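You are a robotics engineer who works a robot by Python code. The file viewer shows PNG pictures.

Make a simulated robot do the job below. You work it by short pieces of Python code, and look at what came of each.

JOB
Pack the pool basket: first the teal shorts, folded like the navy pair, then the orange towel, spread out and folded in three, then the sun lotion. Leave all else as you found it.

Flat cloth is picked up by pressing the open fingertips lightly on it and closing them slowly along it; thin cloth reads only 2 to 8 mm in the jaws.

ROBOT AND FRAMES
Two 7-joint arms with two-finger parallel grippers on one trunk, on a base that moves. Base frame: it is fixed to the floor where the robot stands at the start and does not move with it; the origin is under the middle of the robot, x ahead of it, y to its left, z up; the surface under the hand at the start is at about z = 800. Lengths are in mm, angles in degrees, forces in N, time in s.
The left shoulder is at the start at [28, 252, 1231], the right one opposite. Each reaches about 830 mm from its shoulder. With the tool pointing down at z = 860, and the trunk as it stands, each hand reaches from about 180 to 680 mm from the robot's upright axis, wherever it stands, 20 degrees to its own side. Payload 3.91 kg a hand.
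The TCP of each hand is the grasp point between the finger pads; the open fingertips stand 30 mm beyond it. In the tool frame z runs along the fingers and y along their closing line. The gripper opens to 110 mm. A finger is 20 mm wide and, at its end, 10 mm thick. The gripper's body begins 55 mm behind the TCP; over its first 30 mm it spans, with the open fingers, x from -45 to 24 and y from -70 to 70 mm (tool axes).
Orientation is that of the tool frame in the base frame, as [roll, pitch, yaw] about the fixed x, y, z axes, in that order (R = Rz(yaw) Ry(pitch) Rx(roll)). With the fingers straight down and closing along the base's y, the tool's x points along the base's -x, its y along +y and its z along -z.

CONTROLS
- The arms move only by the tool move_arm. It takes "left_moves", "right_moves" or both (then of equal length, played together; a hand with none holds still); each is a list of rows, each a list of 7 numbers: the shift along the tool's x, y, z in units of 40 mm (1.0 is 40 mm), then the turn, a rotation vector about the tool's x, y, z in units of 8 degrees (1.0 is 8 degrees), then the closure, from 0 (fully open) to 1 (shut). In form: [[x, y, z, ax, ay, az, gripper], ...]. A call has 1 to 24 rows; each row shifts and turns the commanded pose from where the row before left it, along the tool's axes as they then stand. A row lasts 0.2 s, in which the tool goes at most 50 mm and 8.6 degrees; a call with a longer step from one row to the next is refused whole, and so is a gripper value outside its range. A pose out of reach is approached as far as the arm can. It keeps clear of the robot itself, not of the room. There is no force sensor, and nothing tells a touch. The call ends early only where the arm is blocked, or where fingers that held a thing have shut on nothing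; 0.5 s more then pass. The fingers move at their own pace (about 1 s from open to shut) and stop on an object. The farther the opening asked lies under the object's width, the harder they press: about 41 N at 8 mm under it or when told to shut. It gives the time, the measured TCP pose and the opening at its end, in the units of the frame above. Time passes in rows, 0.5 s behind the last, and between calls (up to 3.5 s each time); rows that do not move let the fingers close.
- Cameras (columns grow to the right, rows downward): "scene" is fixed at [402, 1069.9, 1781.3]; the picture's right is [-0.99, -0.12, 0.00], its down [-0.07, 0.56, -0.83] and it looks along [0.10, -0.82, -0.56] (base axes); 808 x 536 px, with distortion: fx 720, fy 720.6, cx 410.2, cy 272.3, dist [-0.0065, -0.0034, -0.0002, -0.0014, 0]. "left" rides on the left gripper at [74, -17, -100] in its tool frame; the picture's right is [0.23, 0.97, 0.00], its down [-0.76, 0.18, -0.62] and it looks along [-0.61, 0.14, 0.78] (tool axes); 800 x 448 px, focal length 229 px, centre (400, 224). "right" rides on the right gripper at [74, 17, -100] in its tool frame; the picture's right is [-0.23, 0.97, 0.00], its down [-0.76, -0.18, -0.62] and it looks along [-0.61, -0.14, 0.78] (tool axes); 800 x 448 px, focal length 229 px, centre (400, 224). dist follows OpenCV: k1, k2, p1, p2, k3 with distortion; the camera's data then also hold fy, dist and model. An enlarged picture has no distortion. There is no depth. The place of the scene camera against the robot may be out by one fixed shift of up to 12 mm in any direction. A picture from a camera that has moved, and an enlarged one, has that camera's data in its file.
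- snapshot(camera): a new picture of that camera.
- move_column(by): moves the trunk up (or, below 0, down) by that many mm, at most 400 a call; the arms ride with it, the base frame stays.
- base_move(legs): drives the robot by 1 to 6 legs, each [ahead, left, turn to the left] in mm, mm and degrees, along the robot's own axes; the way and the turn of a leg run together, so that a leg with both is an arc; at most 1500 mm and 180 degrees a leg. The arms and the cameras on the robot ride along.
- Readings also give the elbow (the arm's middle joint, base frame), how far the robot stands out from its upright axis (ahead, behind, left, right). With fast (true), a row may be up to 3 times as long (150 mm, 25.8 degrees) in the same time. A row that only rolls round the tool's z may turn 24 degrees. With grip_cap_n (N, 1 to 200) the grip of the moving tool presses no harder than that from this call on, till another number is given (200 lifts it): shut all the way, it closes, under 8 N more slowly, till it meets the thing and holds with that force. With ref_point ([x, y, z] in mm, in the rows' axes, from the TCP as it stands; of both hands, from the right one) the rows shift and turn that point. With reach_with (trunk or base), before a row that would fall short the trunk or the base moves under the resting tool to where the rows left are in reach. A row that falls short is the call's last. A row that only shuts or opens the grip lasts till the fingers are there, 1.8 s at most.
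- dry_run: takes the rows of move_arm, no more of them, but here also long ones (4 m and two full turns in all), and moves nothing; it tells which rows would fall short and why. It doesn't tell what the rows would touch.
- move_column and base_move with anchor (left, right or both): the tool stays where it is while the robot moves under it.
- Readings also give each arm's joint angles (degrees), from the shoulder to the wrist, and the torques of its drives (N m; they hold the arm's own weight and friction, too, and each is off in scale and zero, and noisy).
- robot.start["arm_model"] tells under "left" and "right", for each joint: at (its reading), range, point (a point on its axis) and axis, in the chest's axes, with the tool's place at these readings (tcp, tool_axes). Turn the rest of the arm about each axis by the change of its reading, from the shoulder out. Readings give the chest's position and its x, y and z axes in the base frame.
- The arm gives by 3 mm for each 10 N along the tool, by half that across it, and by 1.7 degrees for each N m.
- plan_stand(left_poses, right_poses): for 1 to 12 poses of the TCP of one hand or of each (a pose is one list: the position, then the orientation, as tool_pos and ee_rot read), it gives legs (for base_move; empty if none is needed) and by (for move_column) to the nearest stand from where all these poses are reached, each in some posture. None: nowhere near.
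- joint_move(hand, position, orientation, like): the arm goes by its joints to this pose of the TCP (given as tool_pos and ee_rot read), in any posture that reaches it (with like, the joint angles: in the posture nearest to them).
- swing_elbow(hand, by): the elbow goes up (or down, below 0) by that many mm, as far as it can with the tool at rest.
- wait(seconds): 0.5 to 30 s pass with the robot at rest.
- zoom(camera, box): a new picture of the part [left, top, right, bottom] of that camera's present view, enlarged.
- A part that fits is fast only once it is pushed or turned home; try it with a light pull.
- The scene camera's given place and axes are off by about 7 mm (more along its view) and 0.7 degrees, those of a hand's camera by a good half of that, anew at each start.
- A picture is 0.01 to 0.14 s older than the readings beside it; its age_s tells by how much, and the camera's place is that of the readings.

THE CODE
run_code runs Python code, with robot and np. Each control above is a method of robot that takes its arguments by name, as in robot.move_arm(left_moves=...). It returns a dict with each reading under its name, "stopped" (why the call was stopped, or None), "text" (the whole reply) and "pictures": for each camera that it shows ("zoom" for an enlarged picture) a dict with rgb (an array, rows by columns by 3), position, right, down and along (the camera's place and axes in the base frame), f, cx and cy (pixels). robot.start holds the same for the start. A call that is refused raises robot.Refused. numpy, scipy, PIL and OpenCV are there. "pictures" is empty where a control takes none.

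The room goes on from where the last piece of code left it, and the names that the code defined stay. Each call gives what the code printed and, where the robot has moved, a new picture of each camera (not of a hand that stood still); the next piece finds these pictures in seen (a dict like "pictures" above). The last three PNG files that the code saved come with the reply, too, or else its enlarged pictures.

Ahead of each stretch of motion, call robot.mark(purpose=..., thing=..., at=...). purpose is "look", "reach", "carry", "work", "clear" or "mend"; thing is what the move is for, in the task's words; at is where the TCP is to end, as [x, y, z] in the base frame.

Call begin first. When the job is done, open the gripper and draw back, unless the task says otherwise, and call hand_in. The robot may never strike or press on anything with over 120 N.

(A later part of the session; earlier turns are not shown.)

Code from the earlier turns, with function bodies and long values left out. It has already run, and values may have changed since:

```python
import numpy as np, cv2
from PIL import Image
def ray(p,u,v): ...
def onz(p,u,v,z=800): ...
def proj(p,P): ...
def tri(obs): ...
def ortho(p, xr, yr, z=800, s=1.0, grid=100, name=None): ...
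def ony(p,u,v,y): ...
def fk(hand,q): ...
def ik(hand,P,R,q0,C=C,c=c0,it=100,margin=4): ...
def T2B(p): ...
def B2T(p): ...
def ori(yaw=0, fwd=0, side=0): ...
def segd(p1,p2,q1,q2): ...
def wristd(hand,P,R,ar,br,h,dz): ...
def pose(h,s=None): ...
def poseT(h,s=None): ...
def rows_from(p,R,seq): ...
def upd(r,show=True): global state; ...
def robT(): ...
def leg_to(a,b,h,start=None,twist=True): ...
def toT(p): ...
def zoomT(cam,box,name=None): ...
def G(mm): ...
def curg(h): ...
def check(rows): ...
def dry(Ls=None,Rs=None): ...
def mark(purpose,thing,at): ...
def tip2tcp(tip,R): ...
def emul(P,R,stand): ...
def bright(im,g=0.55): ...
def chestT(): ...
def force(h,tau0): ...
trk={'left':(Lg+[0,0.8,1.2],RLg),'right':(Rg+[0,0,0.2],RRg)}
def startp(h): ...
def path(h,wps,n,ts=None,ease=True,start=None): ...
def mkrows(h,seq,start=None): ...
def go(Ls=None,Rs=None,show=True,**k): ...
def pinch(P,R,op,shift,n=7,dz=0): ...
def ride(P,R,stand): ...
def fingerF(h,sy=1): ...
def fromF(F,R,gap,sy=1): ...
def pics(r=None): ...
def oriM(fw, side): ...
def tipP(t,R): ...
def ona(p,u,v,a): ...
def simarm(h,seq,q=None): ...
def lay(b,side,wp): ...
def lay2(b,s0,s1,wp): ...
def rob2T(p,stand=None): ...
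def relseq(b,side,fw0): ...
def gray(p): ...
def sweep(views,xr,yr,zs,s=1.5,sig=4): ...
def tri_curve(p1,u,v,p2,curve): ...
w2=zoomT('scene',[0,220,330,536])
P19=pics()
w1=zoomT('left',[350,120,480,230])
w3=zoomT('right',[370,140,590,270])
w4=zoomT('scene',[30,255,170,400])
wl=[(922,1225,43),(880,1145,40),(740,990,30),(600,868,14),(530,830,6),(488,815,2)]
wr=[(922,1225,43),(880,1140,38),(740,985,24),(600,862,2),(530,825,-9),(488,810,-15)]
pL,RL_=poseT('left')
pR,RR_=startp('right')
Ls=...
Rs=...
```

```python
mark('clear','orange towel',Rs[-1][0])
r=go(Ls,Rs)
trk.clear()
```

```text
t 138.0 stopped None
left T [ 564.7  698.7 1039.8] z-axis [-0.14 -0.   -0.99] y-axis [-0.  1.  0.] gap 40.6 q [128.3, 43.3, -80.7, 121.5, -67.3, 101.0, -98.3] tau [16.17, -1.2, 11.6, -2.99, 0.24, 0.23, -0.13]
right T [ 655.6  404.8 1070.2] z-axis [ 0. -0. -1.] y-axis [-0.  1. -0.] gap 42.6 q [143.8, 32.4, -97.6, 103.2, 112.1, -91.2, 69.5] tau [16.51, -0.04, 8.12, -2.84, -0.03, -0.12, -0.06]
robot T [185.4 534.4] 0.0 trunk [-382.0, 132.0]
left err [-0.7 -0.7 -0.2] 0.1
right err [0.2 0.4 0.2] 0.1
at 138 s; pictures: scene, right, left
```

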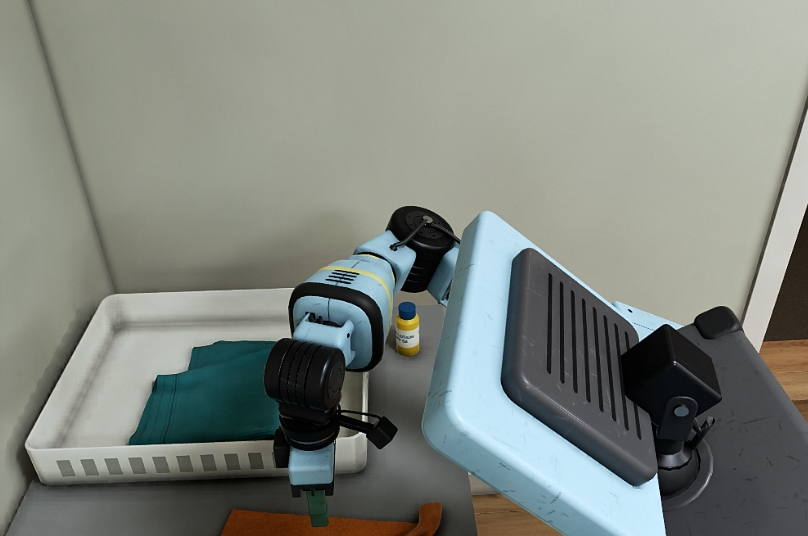

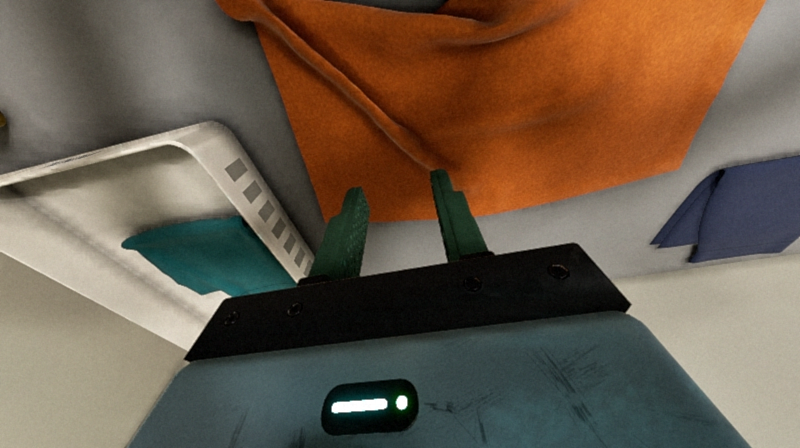

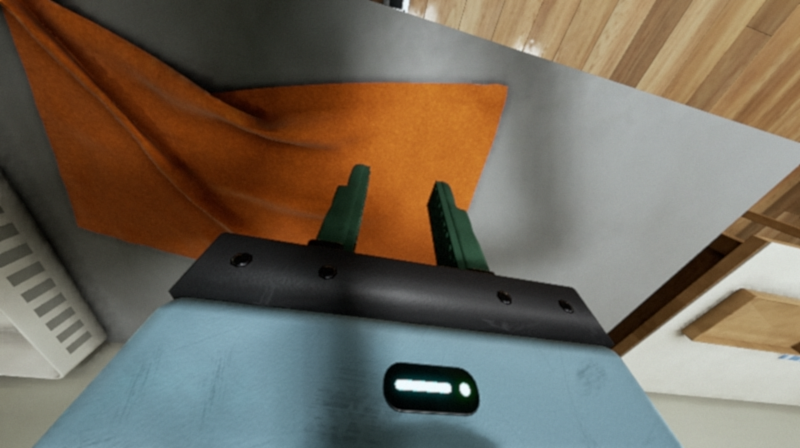

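```python
P20=pics()
o1=ortho(P20['left'],(420,1000),(170,900),z=802,s=1.05,grid=50)
o2=ortho(P20['right'],(420,1000),(170,900),z=802,s=1.05,grid=50)
Image.fromarray(bright(np.hstack([o1,o2]),0.7)).save('c.png')
x1=zoomT('left',[0,0,330,185]); Image.fromarray(bright(x1['rgb'],0.6)).save('a.png')
x2=zoomT('scene',[360,480,480,536]); Image.fromarray(bright(x2['rgb'],0.6)).save('b.png')
```

```text
at 138 s; pictures: c.png, a.png, b.png
```

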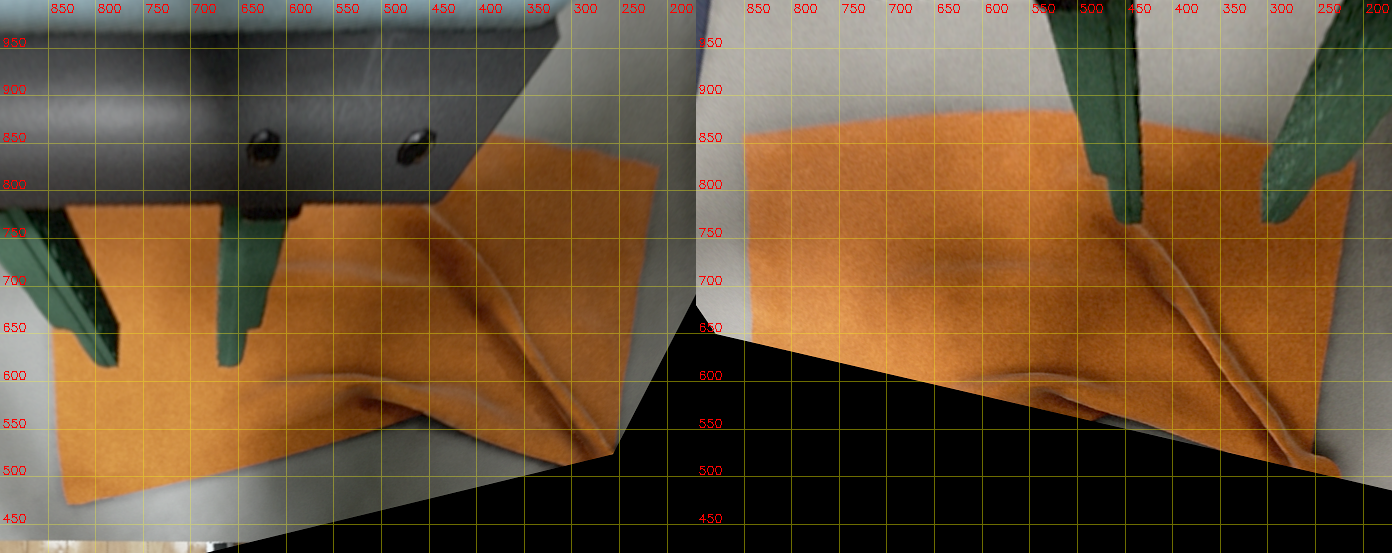

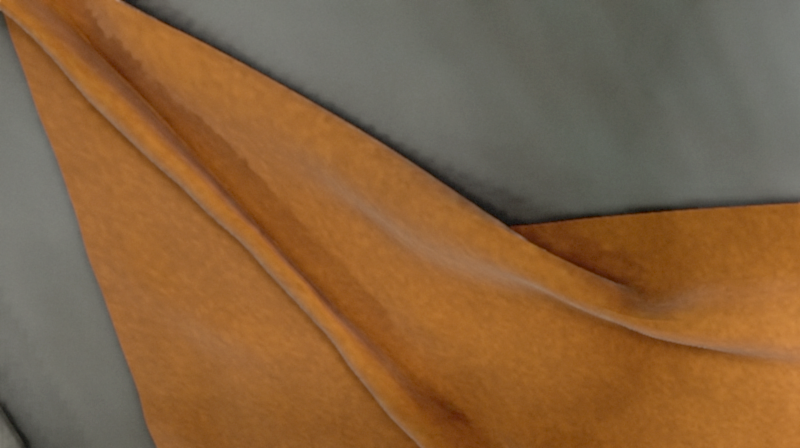

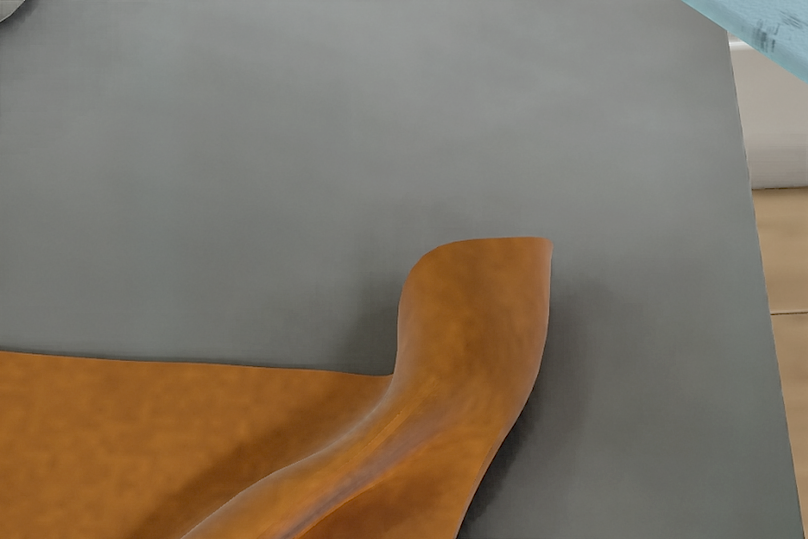

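```python
print('near right corner',onz(x2,551,239,806),onz(x2,410,270,815),'near left',onz(P20['left'],507,85,801))
RLn=ori(5,-12,0); RRn=ori(-5,-12,0)
Ls=path('left',[(tipP([486,797,838],RLn),RLn,G(42))],9)
Rs=path('right',[(tipP([490,252,850],RRn),RRn,G(42))],9)
A=[(tipP([484,797,800],RLn),RLn,1)]+[(tipP([a,815,z],ori(12,fw,0)),ori(12,fw,0),1) for a,z,fw in [(600,1000,10),(900,1250,42),(915,1200,42),(740,990,25),(600,868,0),(495,810,-12)]]
B=[(tipP([490,252,800],RRn),RRn,1)]+[(tipP([a,250,z],ori(-5,fw,0)),ori(-5,fw,0),1) for a,z,fw in [(600,1000,10),(900,1250,42),(915,1200,42),(740,990,25),(600,868,0),(495,810,-12)]]
dry(Ls+A,Rs+B)
mark('mend','orange towel',Rs[-1][0])
r=go(Ls,Rs)
y1=zoomT('right',[250,70,600,266]); Image.fromarray(bright(y1['rgb'],0.55)).save('b.png')
```

```text
near right corner [483.31 233.77 806.  ] [518.58 248.07 815.  ] near left [469.69 828.87 801.  ]
{'left_moves': (np.float64(374.7), np.float64(32.0)), 'right_moves': (np.float64(374.5), np.float64(32.0))} every row is in reach
t 140.4 stopped None
left T [492.4 798.8 867. ] z-axis [-0.21 -0.02 -0.98] y-axis [-0.08  1.   -0.  ] gap 40.6 q [108.6, 67.8, -93.4, 138.1, -90.3, 87.5, -105.1] tau [12.59, -0.19, 9.96, -0.36, 0.27, 0.28, -0.09]
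right T [495.4 251.1 879.9] z-axis [-0.2   0.02 -0.98] y-axis [0.09 1.   0.  ] gap 42.6 q [130.0, 69.0, -114.2, 137.8, 94.3, -81.5, 71.5] tau [10.82, -2.44, 6.93, 0.52, 0.25, -0.17, -0.07]
robot T [185.4 534.4] 0.0 trunk [-382.0, 132.0]
left err [ 0.2  1.3 -0.3] 0.3
right err [-0.9 -0.4  0.6] 0.2
at 140 s; pictures: scene, right, left, b.png
```

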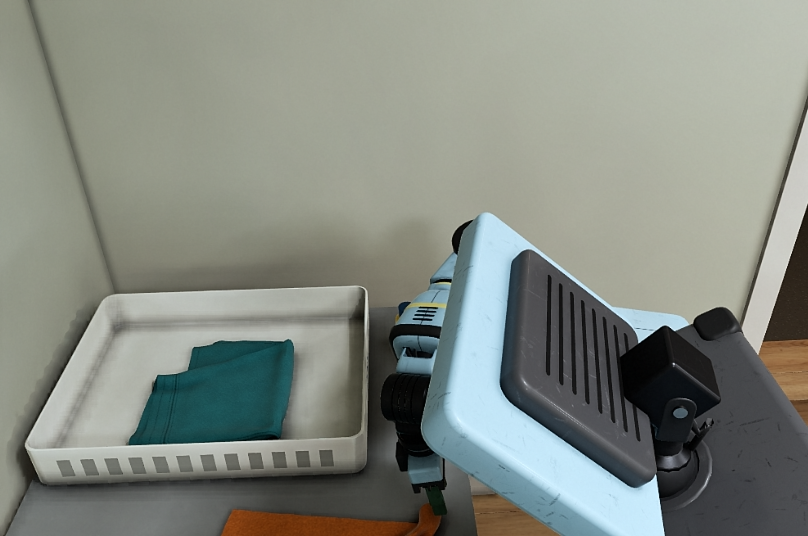

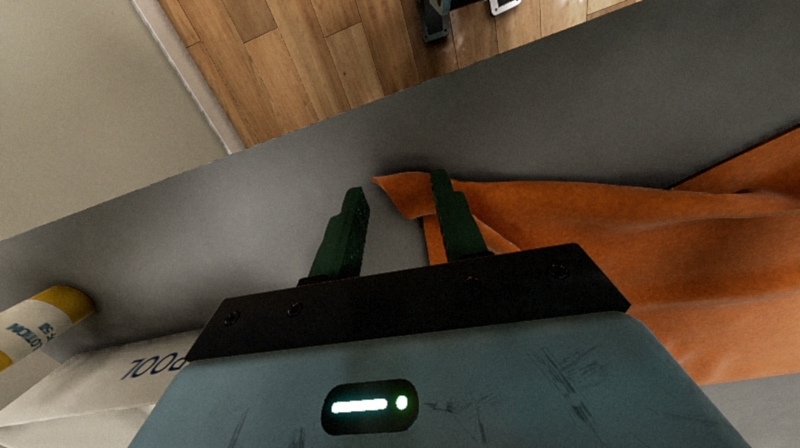

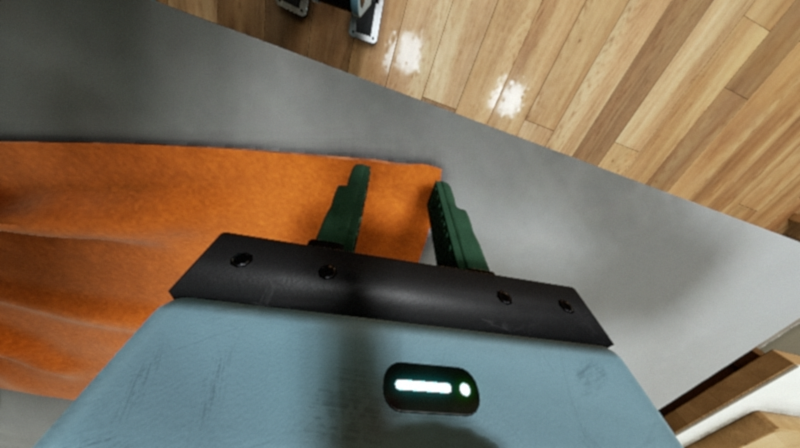

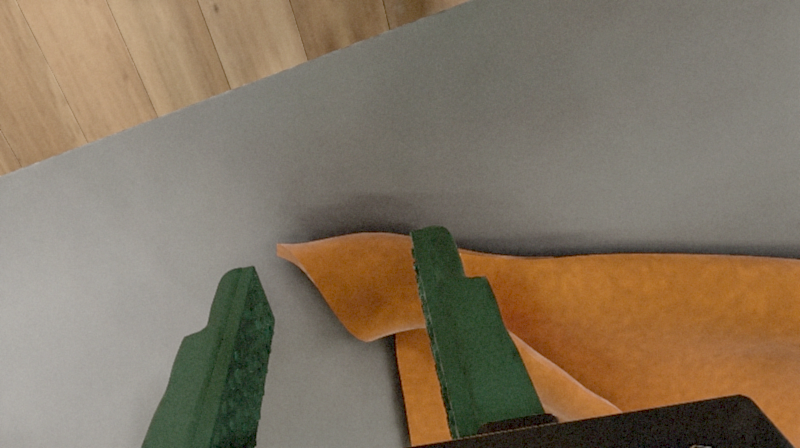

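```python
P21=pics()
y2=zoomT('right',[355,150,490,240]); Image.fromarray(bright(y2['rgb'],0.55)).save('a.png')
y3=zoomT('scene',[385,480,485,536]); Image.fromarray(bright(y3['rgb'],0.55)).save('b.png')
print('tip',tri([(y1,278,247),(x2,551,239)]))
print('round',tri([(y1,365,340),(x2,425,255)]))
print('junction',tri([(y1,396,335),(x2,393,375)]))
for z in (800,810,820): print(z,[onz(y1,u,v,z).round()[:2] for u,v in [(278,247),(365,232),(365,340),(396,335),(520,256),(780,260)]])
print('left corner',onz(P21['left'],442,168,801),onz(P21['left'],360,158,801),onz(P21['left'],421,258,801))
```

```text
tip (array([485.03, 225.85, 798.57]), [3.009632536684033, 3.0096325366841707])
round (array([517.87, 251.32, 828.58]), [3.4492403911430927, 3.44924039114291])
junction (array([528.48, 261.82, 801.8 ]), [6.773709176624086, 6.773709176623966])
800 [array([487., 225.]), array([492., 258.]), array([534., 245.]), array([535., 258.]), array([517., 310.]), array([546., 400.])]
810 [array([485., 227.]), array([489., 258.]), array([529., 246.]), array([531., 258.]), array([513., 308.]), array([541., 393.])]
820 [array([483., 230.]), array([487., 259.]), array([525., 248.]), array([526., 259.]), array([510., 306.]), array([535., 386.])]
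left corner [471.09 830.2  801.  ] [482.4  767.28 801.  ] [556.39 843.59 801.  ]
at 140 s; pictures: a.png, b.png
```

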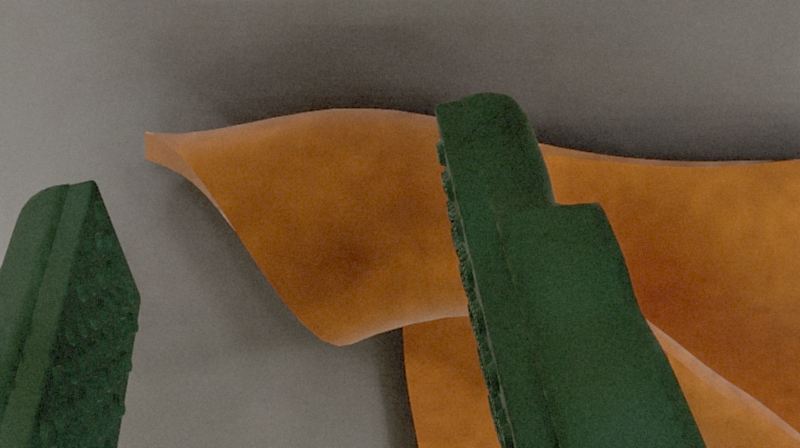

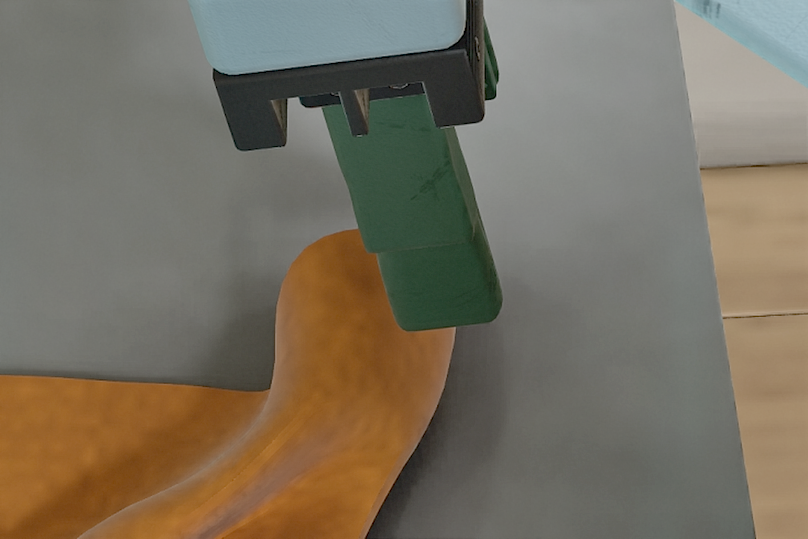

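```python
RLn=ori(8,-12,0); RRn=ori(-5,-12,0)
Lg=tipP([489,799,801],RLn); Rg=tipP([497,244,799],RRn)
Ls=path('left',[(Lg,RLn,G(42))],4); Rs=path('right',[(Rg,RRn,G(42))],4)
Ls+=Ls[-1:]+pinch(Lg,RLn,42,-14,n=6); Rs+=Rs[-1:]+pinch(Rg,RRn,42,8,n=6)
Ls+=Ls[-1:]; Rs+=Rs[-1:]
dry(Ls,Rs)
mark('mend','orange towel',Rs[-1][0])
r=go(Ls,Rs)
y1=zoomT('right',[290,120,530,255]); Image.fromarray(bright(y1['rgb'],0.55)).save('b.png')
y2=zoomT('left',[290,120,530,255]); Image.fromarray(bright(y2['rgb'],0.65)).save('a.png')
```

```text
{'left_moves': (np.float64(11.0), np.float64(0.9)), 'right_moves': (np.float64(15.5), np.float64(0.0))} every row is in reach
t 142.9 stopped None
left T [497.5 787.9 834. ] z-axis [-0.2  -0.02 -0.98] y-axis [-0.14  0.99  0.  ] gap 6.4 q [104.1, 64.5, -95.5, 135.2, -96.0, 84.0, -101.3] tau [8.77, -0.54, 6.88, -0.84, 0.01, -0.78, -0.1]
right T [504.4 250.4 835.3] z-axis [-0.21  0.02 -0.98] y-axis [0.09 1.   0.01] gap 7.6 q [124.7, 66.3, -118.1, 133.2, 88.2, -75.6, 70.3] tau [6.51, -2.48, 3.42, -0.92, -0.51, 0.44, -0.18]
robot T [185.4 534.3] 0.0 trunk [-382.0, 132.0]
left err [0.3 1.9 3.7] 0.6
right err [ 0.5 -1.   7. ] 0.3
at 143 s; pictures: scene, right, left, b.png, a.png
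```

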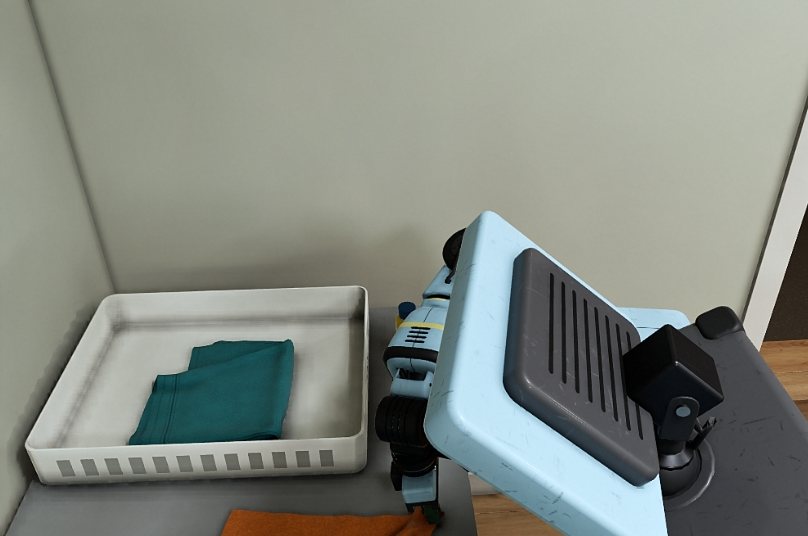

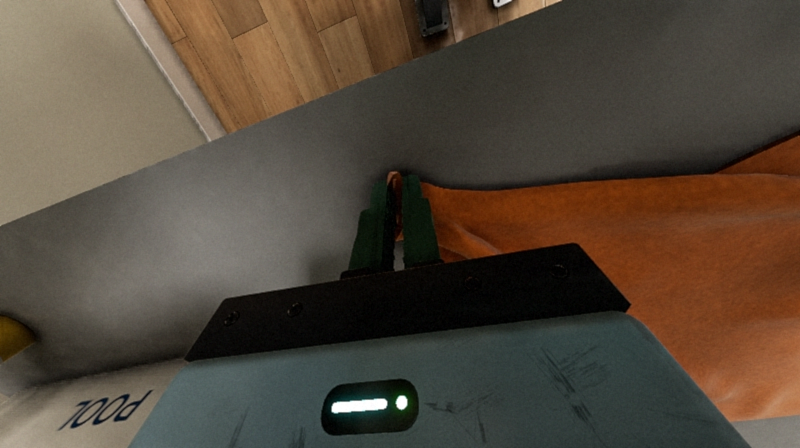

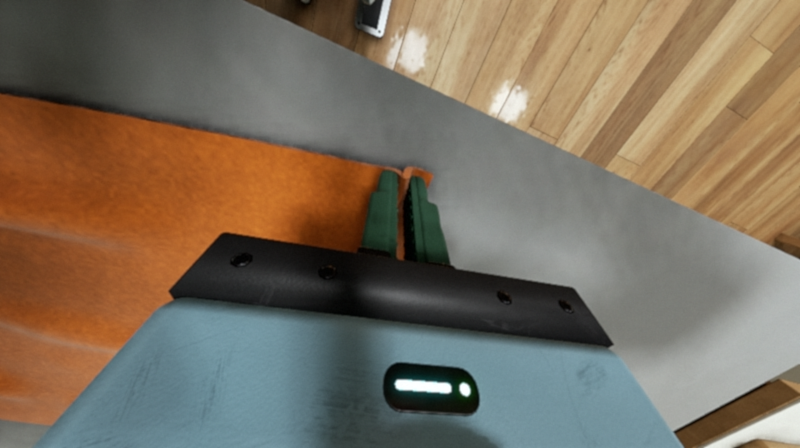

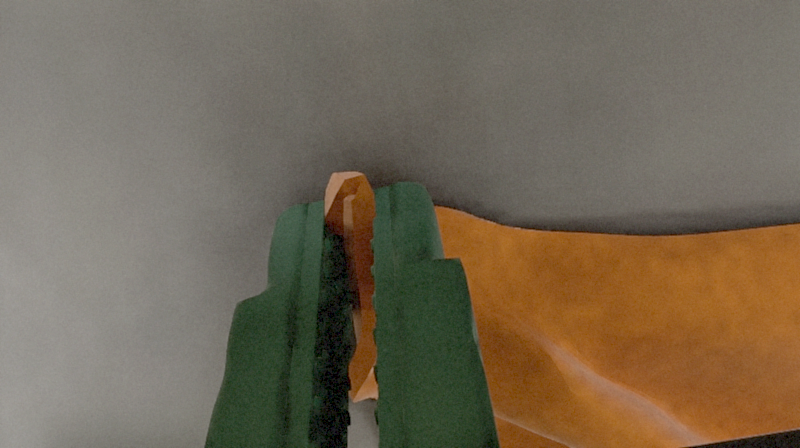

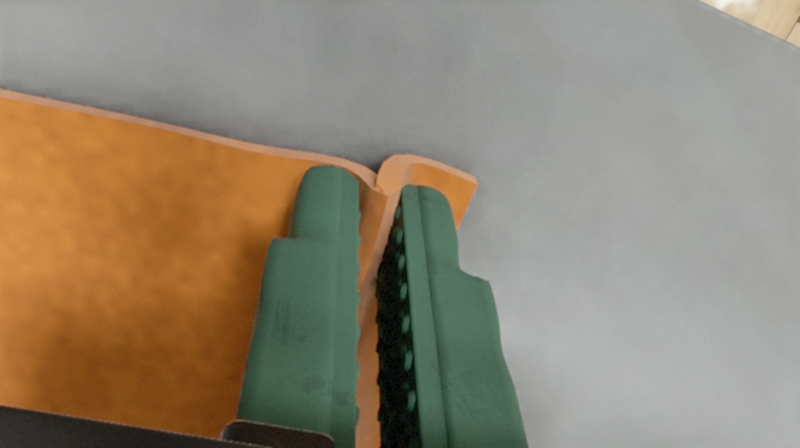

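```python
def tw(b,yaw,wp): return [(tipP([a,b+db,z],ori(yaw,fw,0)),ori(yaw,fw,0),1) for a,db,z,fw in wp]
Ls=path('left',tw(803,10,[(510,-6,860,-8),(620,0,1000,5),(800,0,1150,26)]),15)
Rs=path('right',tw(242,-5,[(515,3,860,-8),(620,0,1000,5),(800,0,1150,26)]),15)
dry(Ls,Rs)
mark('mend','orange towel',Rs[-1][0])
r=go(Ls,Rs)
w2=zoomT('scene',[0,260,400,536]); Image.fromarray(bright(w2['rgb'],0.8)).save('b.png')
```

```text
{'left_moves': (np.float64(39.1), np.float64(3.6)), 'right_moves': (np.float64(38.9), np.float64(3.6))} every row is in reach
t 146.4 stopped None
left T [ 787.8  800.7 1177.4] z-axis [ 0.43  0.08 -0.9 ] y-axis [-0.17  0.99  0.  ] gap 4.2 q [138.9, 40.9, -79.8, 86.3, -97.6, 99.5, -127.0] tau [20.16, -2.08, 12.12, -2.74, -0.31, -0.34, -0.01]
right T [ 787.3  242.8 1177.4] z-axis [ 0.44 -0.04 -0.9 ] y-axis [0.09 1.   0.  ] gap 3.6 q [150.3, 44.4, -97.1, 86.3, 92.9, -88.8, 46.1] tau [17.08, -3.87, 8.25, -2.35, -0.59, 0.29, -0.11]
robot T [185.4 534.4] 0.0 trunk [-382.0, 132.0]
left err [ 0.7 -0.   0.4] 0.4
right err [ 0.4 -0.4  0.4] 0.1
at 147 s; pictures: scene, right, left, b.png
```

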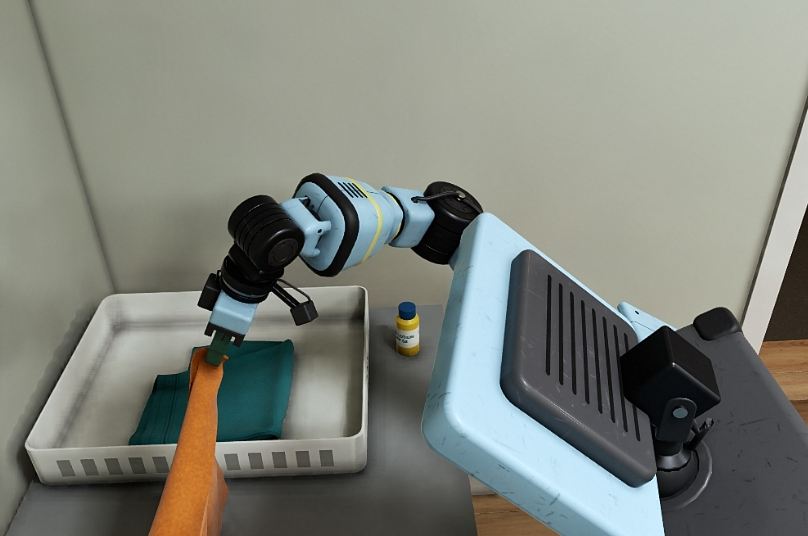

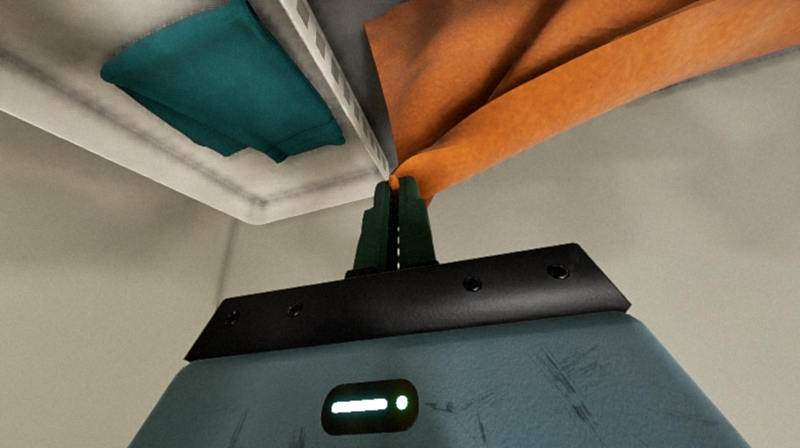

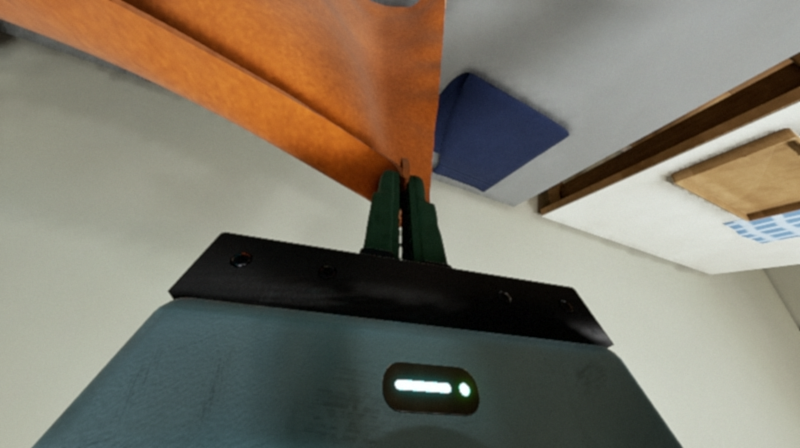

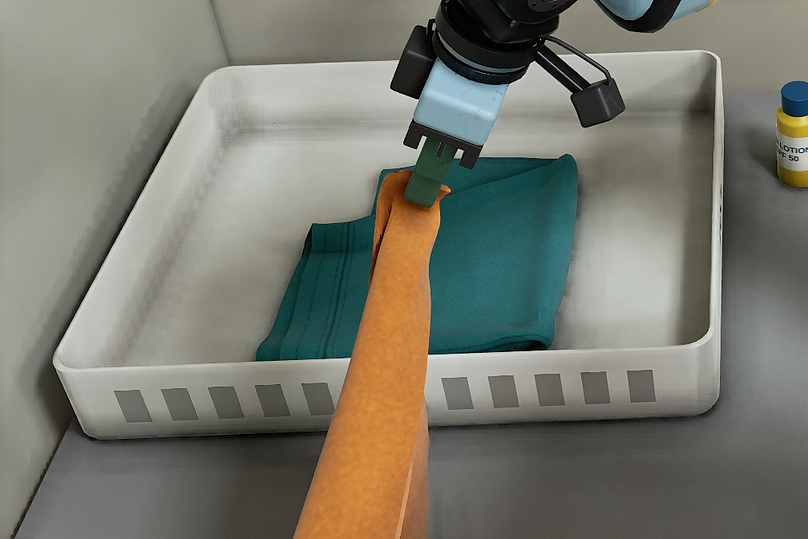

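```python
P22=pics()
y1=zoomT('right',[340,110,560,234]); Image.fromarray(bright(y1['rgb'],0.6)).save('b.png')
y2=zoomT('left',[280,100,500,224]); Image.fromarray(bright(y2['rgb'],0.6)).save('a.png')
y3=zoomT('scene',[150,320,270,400]); Image.fromarray(bright(y3['rgb'],0.7)).save('c.png')
print('bottom R',tri([(P22['right'],364,22),(P22['scene'],228,491)]), onz(P22['right'],364,22,802))
tL=poseT('left')[0]+25*poseT('left')[1][:,2]; tR=poseT('right')[0]+25*poseT('right')[1][:,2]
sil=[(222,375),(217,400),(216,440),(213,470),(206,510),(202,535)]
for u,v in [(440,145),(490,103),(560,65),(640,30)]:
    print('hem',tri_curve(P22['right'],u,v,P22['scene'],sil))
print(tL,tR)
```

```text
bottom R (array([832.5 , 211.9 , 830.74]), [2.6060626352185894, 2.6060626352186995]) [846.37 207.19 802.  ]
hem (array([ 785.,  273., 1136.]), 0.4)
hem (array([ 789.,  308., 1112.]), 0.1)
hem (array([ 784.,  348., 1105.]), 0.1)
hem (array([ 780.,  385., 1104.]), 0.0)
[ 798.54  802.6  1154.93] [ 798.2   241.8  1154.91]
at 149 s; pictures: b.png, a.png, c.png
```

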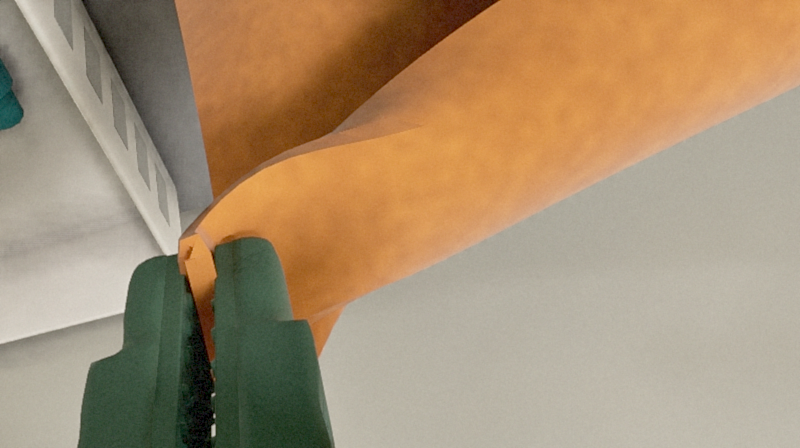

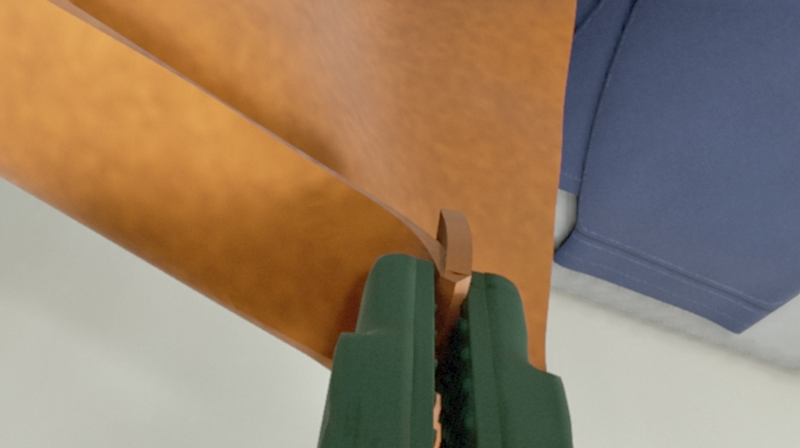

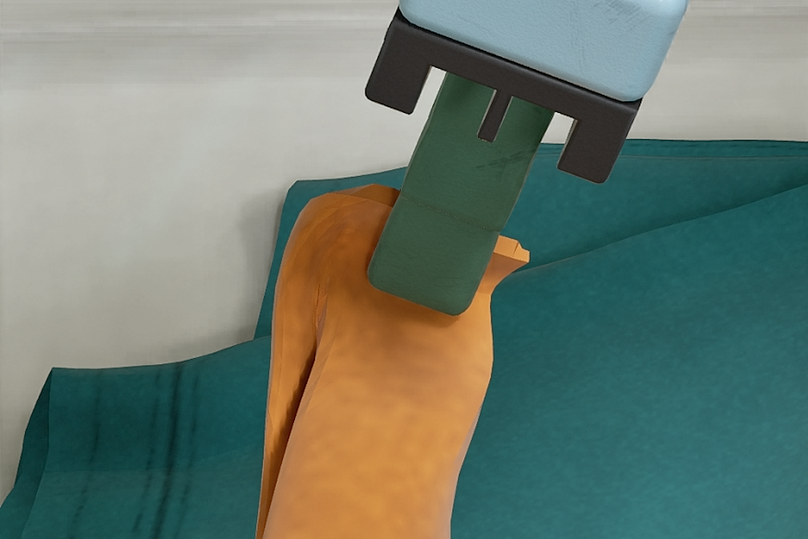

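```python
Ls=path('left',tw(816,10,[(850,-5,1215,29),(915,0,1222,34)]),7)
Rs=path('right',tw(230,-5,[(850,5,1215,29),(915,0,1222,34)]),7)
dry(Ls,Rs)
mark('mend','orange towel',Rs[-1][0])
r=go(Ls,Rs)
w2=zoomT('scene',[0,260,400,536]); Image.fromarray(bright(w2['rgb'],0.8)).save('b.png')
```

```text
{'left_moves': (np.float64(24.4), np.float64(1.9)), 'right_moves': (np.float64(24.3), np.float64(1.9))} every row is in reach
t 150.4 stopped None
left T [ 898.7  812.  1246.7] z-axis [ 0.55  0.1  -0.83] y-axis [-0.17  0.98 -0.  ] gap 4.2 q [142.9, 22.9, -80.9, 46.4, -104.9, 90.3, -148.6] tau [23.72, -0.86, 7.92, -1.93, -0.47, -0.52, -0.02]
right T [ 898.9  232.2 1245.5] z-axis [ 0.56 -0.05 -0.83] y-axis [ 0.09  1.   -0.  ] gap 3.6 q [148.7, 25.8, -96.6, 46.5, 90.5, -82.9, 25.0] tau [22.49, -1.62, 5.9, -2.53, -0.66, 0.6, 0.01]
robot T [185.4 534.4] 0.0 trunk [-382.0, 132.0]
left err [ 0.2 -1.1 -0.2] 0.1
right err [ 0.6  0.7 -1.4] 0.2
at 151 s; pictures: scene, right, left, b.png
```

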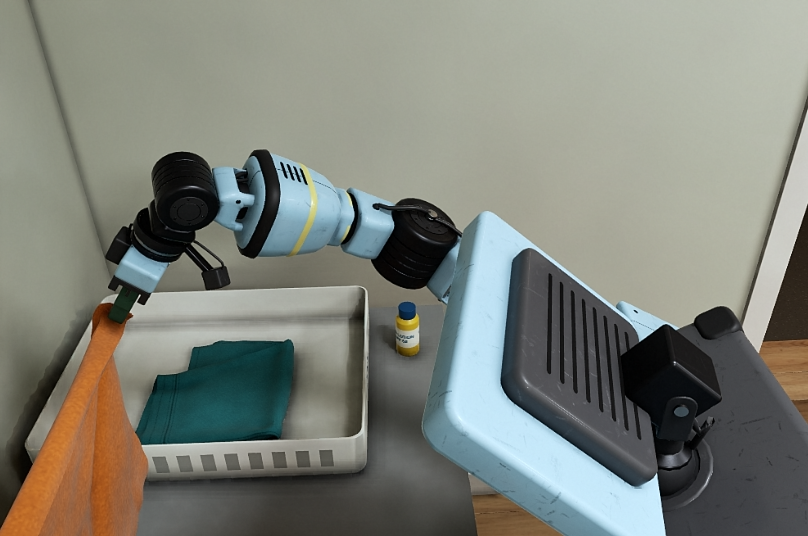

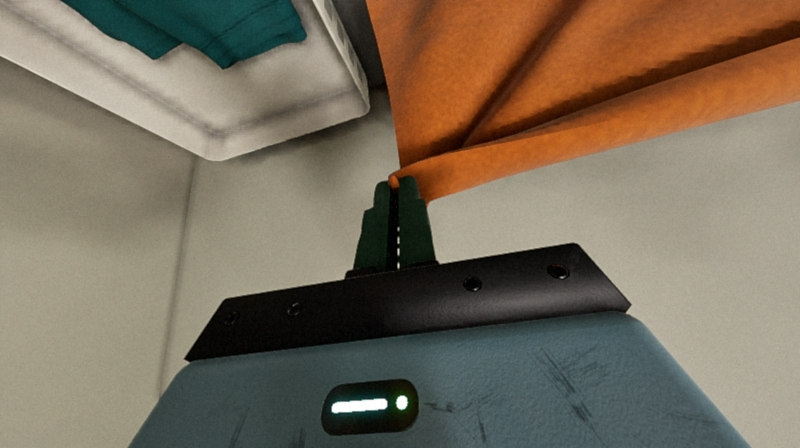

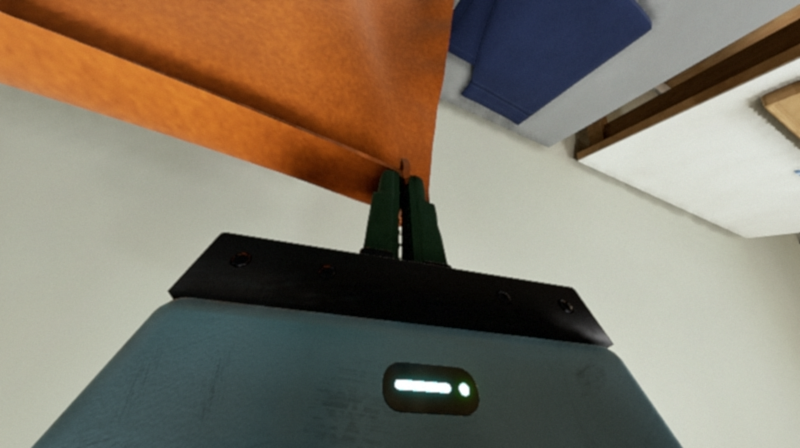

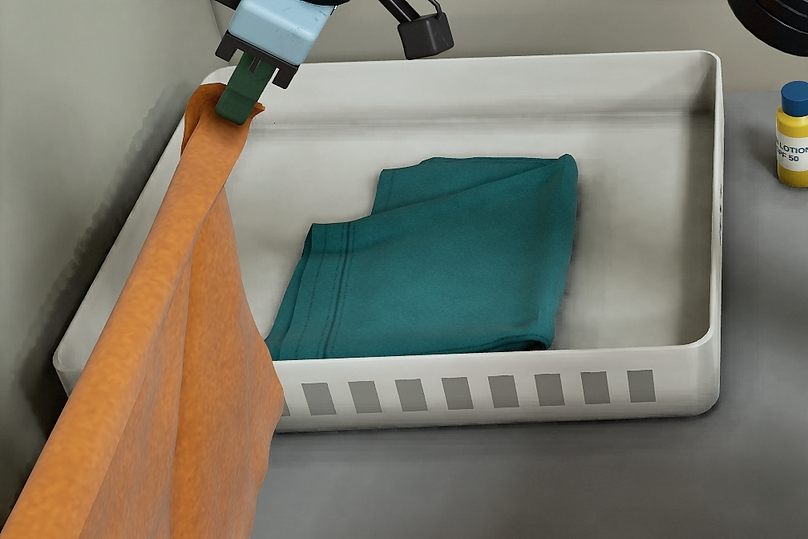

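```python
wp=[(903,0,1158,28),(780,0,1012,2),(640,0,895,-22),(540,0,840,-30),(482,0,820,-28)]
Ls=path('left',tw(815,6,wp),22); Rs=path('right',tw(231,-5,wp),22)
dry(Ls,Rs)
mark('mend','orange towel',Rs[-1][0])
r=go(Ls,Rs)
```

```text
{'left_moves': (np.float64(34.1), np.float64(4.7)), 'right_moves': (np.float64(34.1), np.float64(4.7))} every row is in reach
t 159.3 stopped None
left T [496.5 817.  846.6] z-axis [-0.47 -0.05 -0.88] y-axis [-0.1   0.99  0.  ] gap 4.2 q [101.2, 65.6, -89.9, 124.9, -79.6, 93.1, -114.8] tau [12.84, 0.95, 10.62, -0.37, 0.45, 0.71, -0.16]
right T [495.5 229.5 846.6] z-axis [-0.47  0.04 -0.88] y-axis [0.09 1.   0.  ] gap 3.6 q [120.1, 66.8, -111.9, 124.5, 103.7, -86.2, 59.6] tau [11.65, 0.19, 7.34, 1.13, 0.44, -0.43, -0.06]
robot T [185.4 534.4] 0.0 trunk [-382.0, 132.0]
left err [0.5 0.5 0.1] 0.2
right err [-0.5 -0.2  0.1] 0.1
at 159 s; pictures: scene, right, left
```

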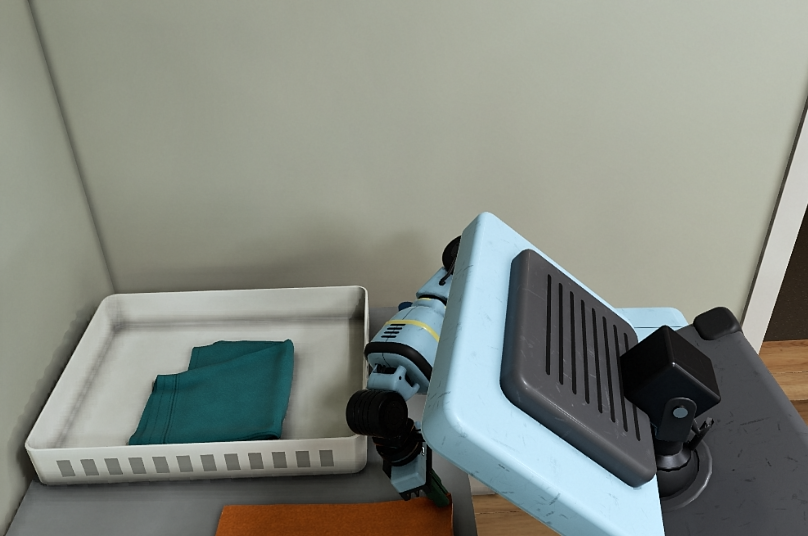

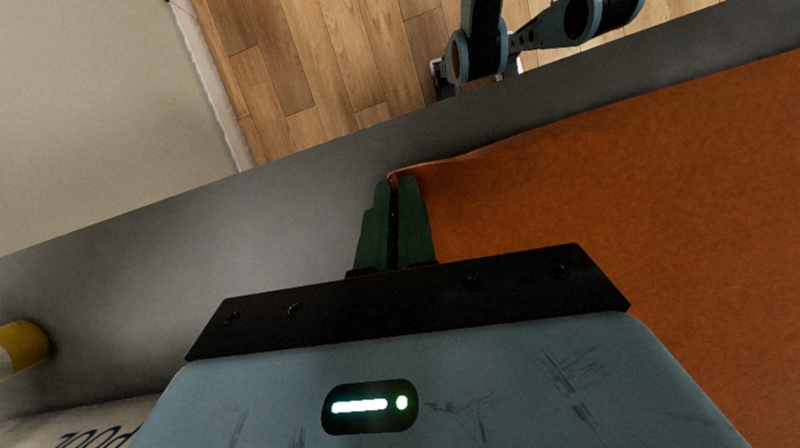

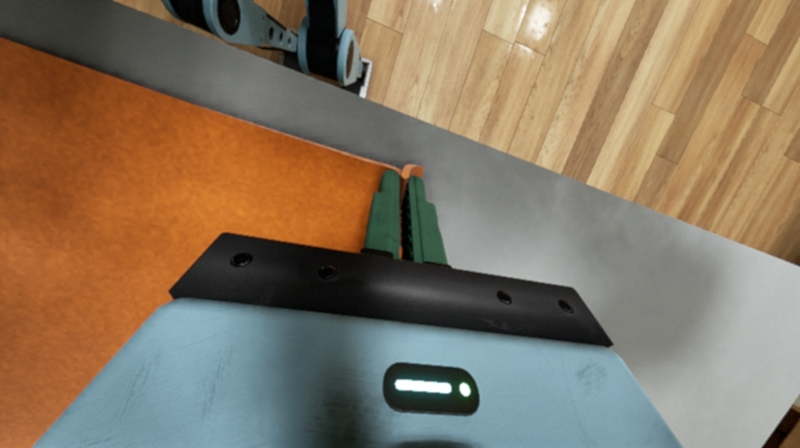

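```python
pL,RL_=startp('left'); pR,RR_=startp('right')
Ls=[(pL+[0,6,-6],RL_,G(16)),(pL+[0,16,-6],RL_,G(36)),(pL+[4,20,14],RL_,G(42))]
Rs=[(pR+[0,-6,-6],RR_,G(16)),(pR+[0,-16,-6],RR_,G(36)),(pR+[4,-20,14],RR_,G(42))]
Ls+=path('left',[([525,805,945],ori(4,-18,0),G(42)),(rob2T([385,165,1040]),ori(0,-8,0),G(42))],11,ts=[0.35,1],start=Ls[-1])
Rs+=path('right',[([530,250,945],ori(-3,-16,0),G(42)),(rob2T([440,-110,1070]),ori(0,-4,0),G(42))],11,ts=[0.35,1],start=Rs[-1])
dry(Ls,Rs)
mark('clear','orange towel',Rs[-1][0])
r=go(Ls,Rs); trk.clear()
```

```text
{'left_moves': (np.float64(26.5), np.float64(3.0)), 'right_moves': (np.float64(39.1), np.float64(3.6))} every row is in reach
t 162.5 stopped None
left T [ 570.6  699.8 1039.7] z-axis [-0.14  0.   -0.99] y-axis [0. 1. 0.] gap 42.3 q [125.2, 42.6, -77.5, 120.3, -68.6, 103.6, -98.5] tau [16.62, -0.93, 11.74, -2.6, 0.19, 0.02, -0.14]
right T [ 625.1  424.5 1069.8] z-axis [-0.07 -0.01 -1.  ] y-axis [-0.    1.   -0.01] gap 42.6 q [141.8, 30.5, -94.2, 105.5, 115.3, -93.5, 74.7] tau [17.21, -0.15, 8.43, -2.95, -0.15, 0.06, -0.03]
robot T [185.4 534.4] 0.0 trunk [-382.0, 132.0]
left err [ 0.2  0.4 -0.3] 0.1
right err [-0.2  0.1 -0.2] 0.3
at 162 s; pictures: scene, right, left
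```

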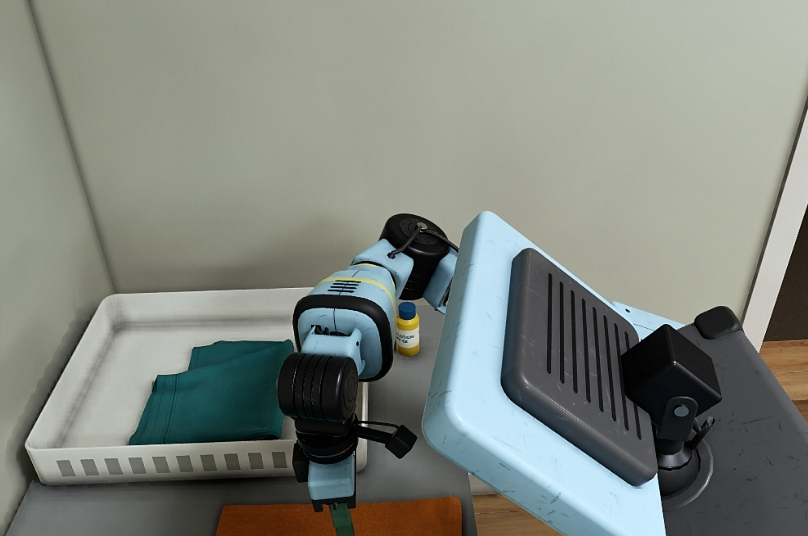

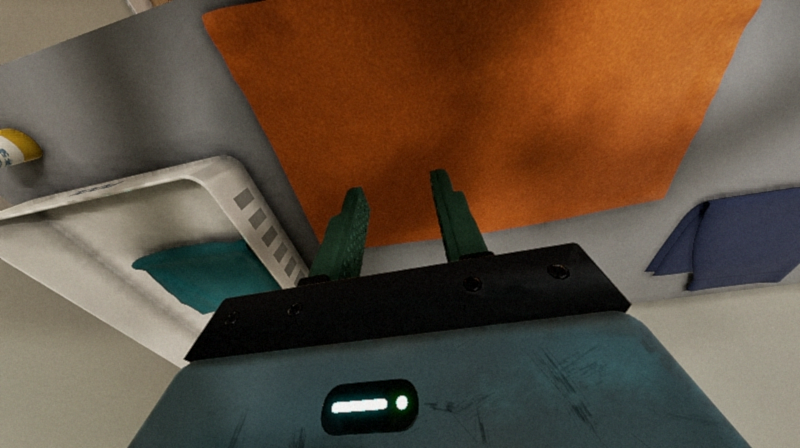

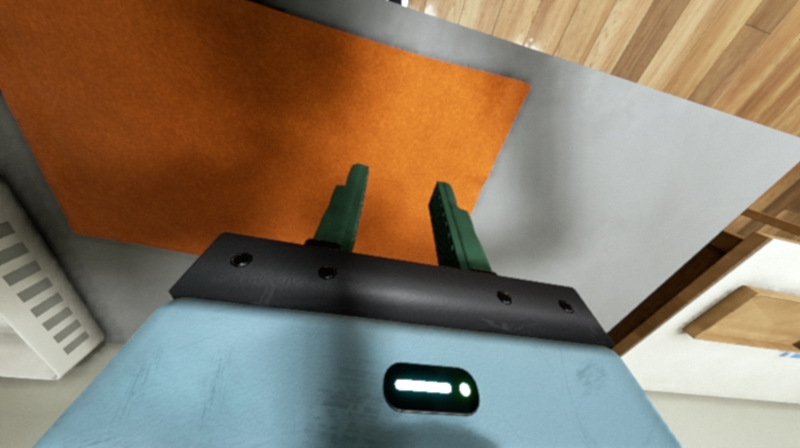

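```python
P23=pics()
o1=ortho(P23['left'],(420,1000),(150,900),z=802,s=1.08,grid=50)
o2=ortho(P23['right'],(420,1000),(150,900),z=802,s=1.08,grid=50)
Image.fromarray(bright(np.hstack([o1,o2]),0.7)).save('c.png')
x2=zoomT('scene',[200,460,480,536]); Image.fromarray(bright(x2['rgb'],0.6)).save('b.png')
```

```text
at 162 s; pictures: c.png, b.png
```

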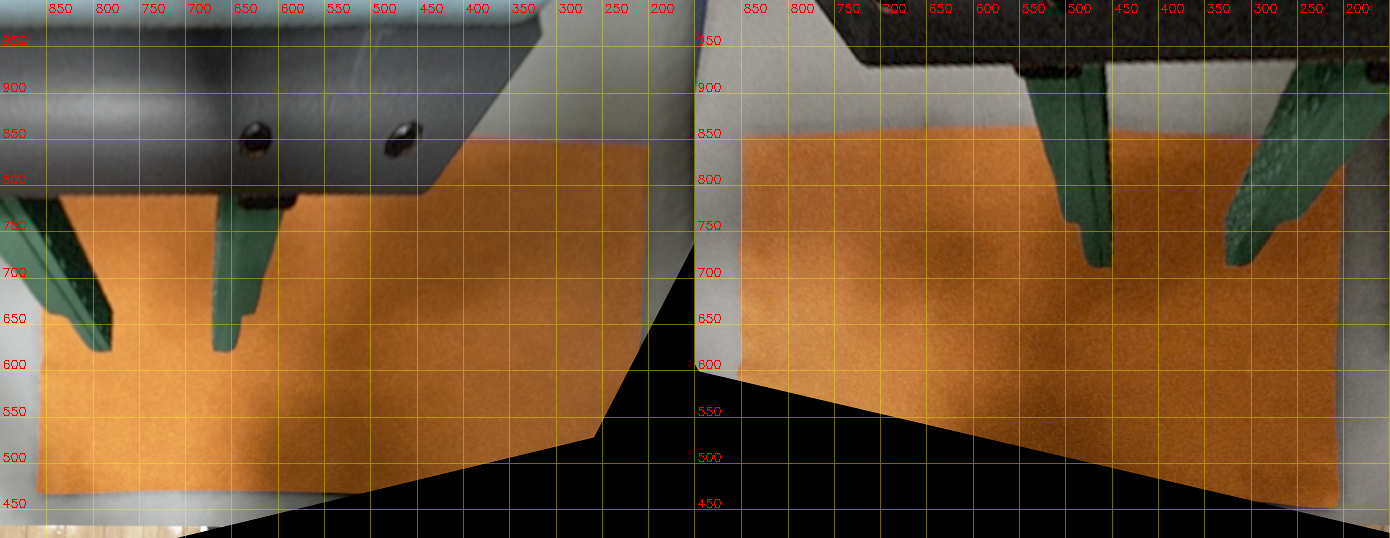

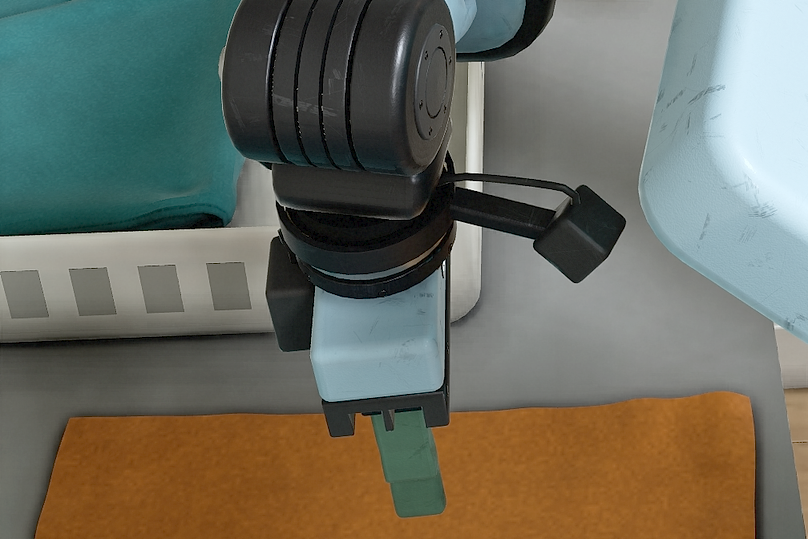

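```python
def foldwp(a0,a1,b0,b1,o0,o1,H=140,z0=800,z1=812):
    """tip path of a side fold; o=(yaw,fwd,side) at pick and place"""
    out=[]
    for t in (0.12,0.3,0.5,0.7,0.88,1.0):
        s=0.5-0.5*np.cos(np.pi*t); s=0.5*s+0.5*t
        z=z0+(z1-z0)*t+H*np.sin(np.pi*t)**0.9
        R=ori(*(np.array(o0)+(np.array(o1)-np.array(o0))*t))
        out.append((tipP([a0+(a1-a0)*s,b0+(b1-b0)*s,z],R),R,1))
    return out
def em(seq,stand): return [(*emul(P,R,stand),g) for P,R,g in seq]
for stand in [(185,534,22),(160,534,22),(150,545,24),(160,560,20)]:
    oL0,oL1=(0,-5,0),(0,-10,0); oR0,oR1=(8,30,0),(0,15,25)
    A=[(tipP([497,824,840],ori(*oL0)),ori(*oL0),0.6),(tipP([497,824,800],ori(*oL0)),ori(*oL0),1)]+foldwp(497,490,809,480,oL0,oL1)
    B=[(tipP([824,818,840],ori(*oR0)),ori(*oR0),0.6),(tipP([824,818,800],ori(*oR0)),ori(*oR0),1)]+foldwp(824,822,803,476,oR0,oR1)
    print(stand); dry(em(A,stand),em(B,stand))
```

```text
(185, 534, 22)
{'left_moves': (np.float64(171.1), np.float64(22.2)), 'right_moves': (np.float64(346.8), np.float64(36.7))} every row is in reach
(160, 534, 22)
{'left_moves': (np.float64(175.7), np.float64(22.2)), 'right_moves': (np.float64(360.0), np.float64(36.7))} every row is in reach
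(150, 545, 24)
{'left_moves': (np.float64(184.1), np.float64(24.2)), 'right_moves': (np.float64(351.9), np.float64(37.5))} left hand would fall short: row 7, 8 (row 7: the arm would meet the robot's body; short by 15.0 mm and 0.0 degrees; no clear posture reaches the last pose from here; it does with the base 0.0 mm ahead and -100.0 to the left; it does with the tool turned by [-14.0, 4.0, 3.0] degrees about the base axes; with reach_with the robot looks for a place from which the rows are in reach)
(160, 560, 20)
{'left_moves': (np.float64(174.8), np.float64(20.2)), 'right_moves': (np.float64(352.8), np.float64(36.0))} left hand would fall short: row 8 (row 8: the arm would meet the robot's body; short by 51.0 mm and 0.0 degrees; no clear posture reaches the last pose from here; it does with the base 0.0 mm ahead and -100.0 to the left; it does with the tool turned by [-15.0, 3.0, 3.0] degrees about the base axes; with reach_with the robot looks for a place from which the rows are in reach)
at 162 s; pictures: scene
```

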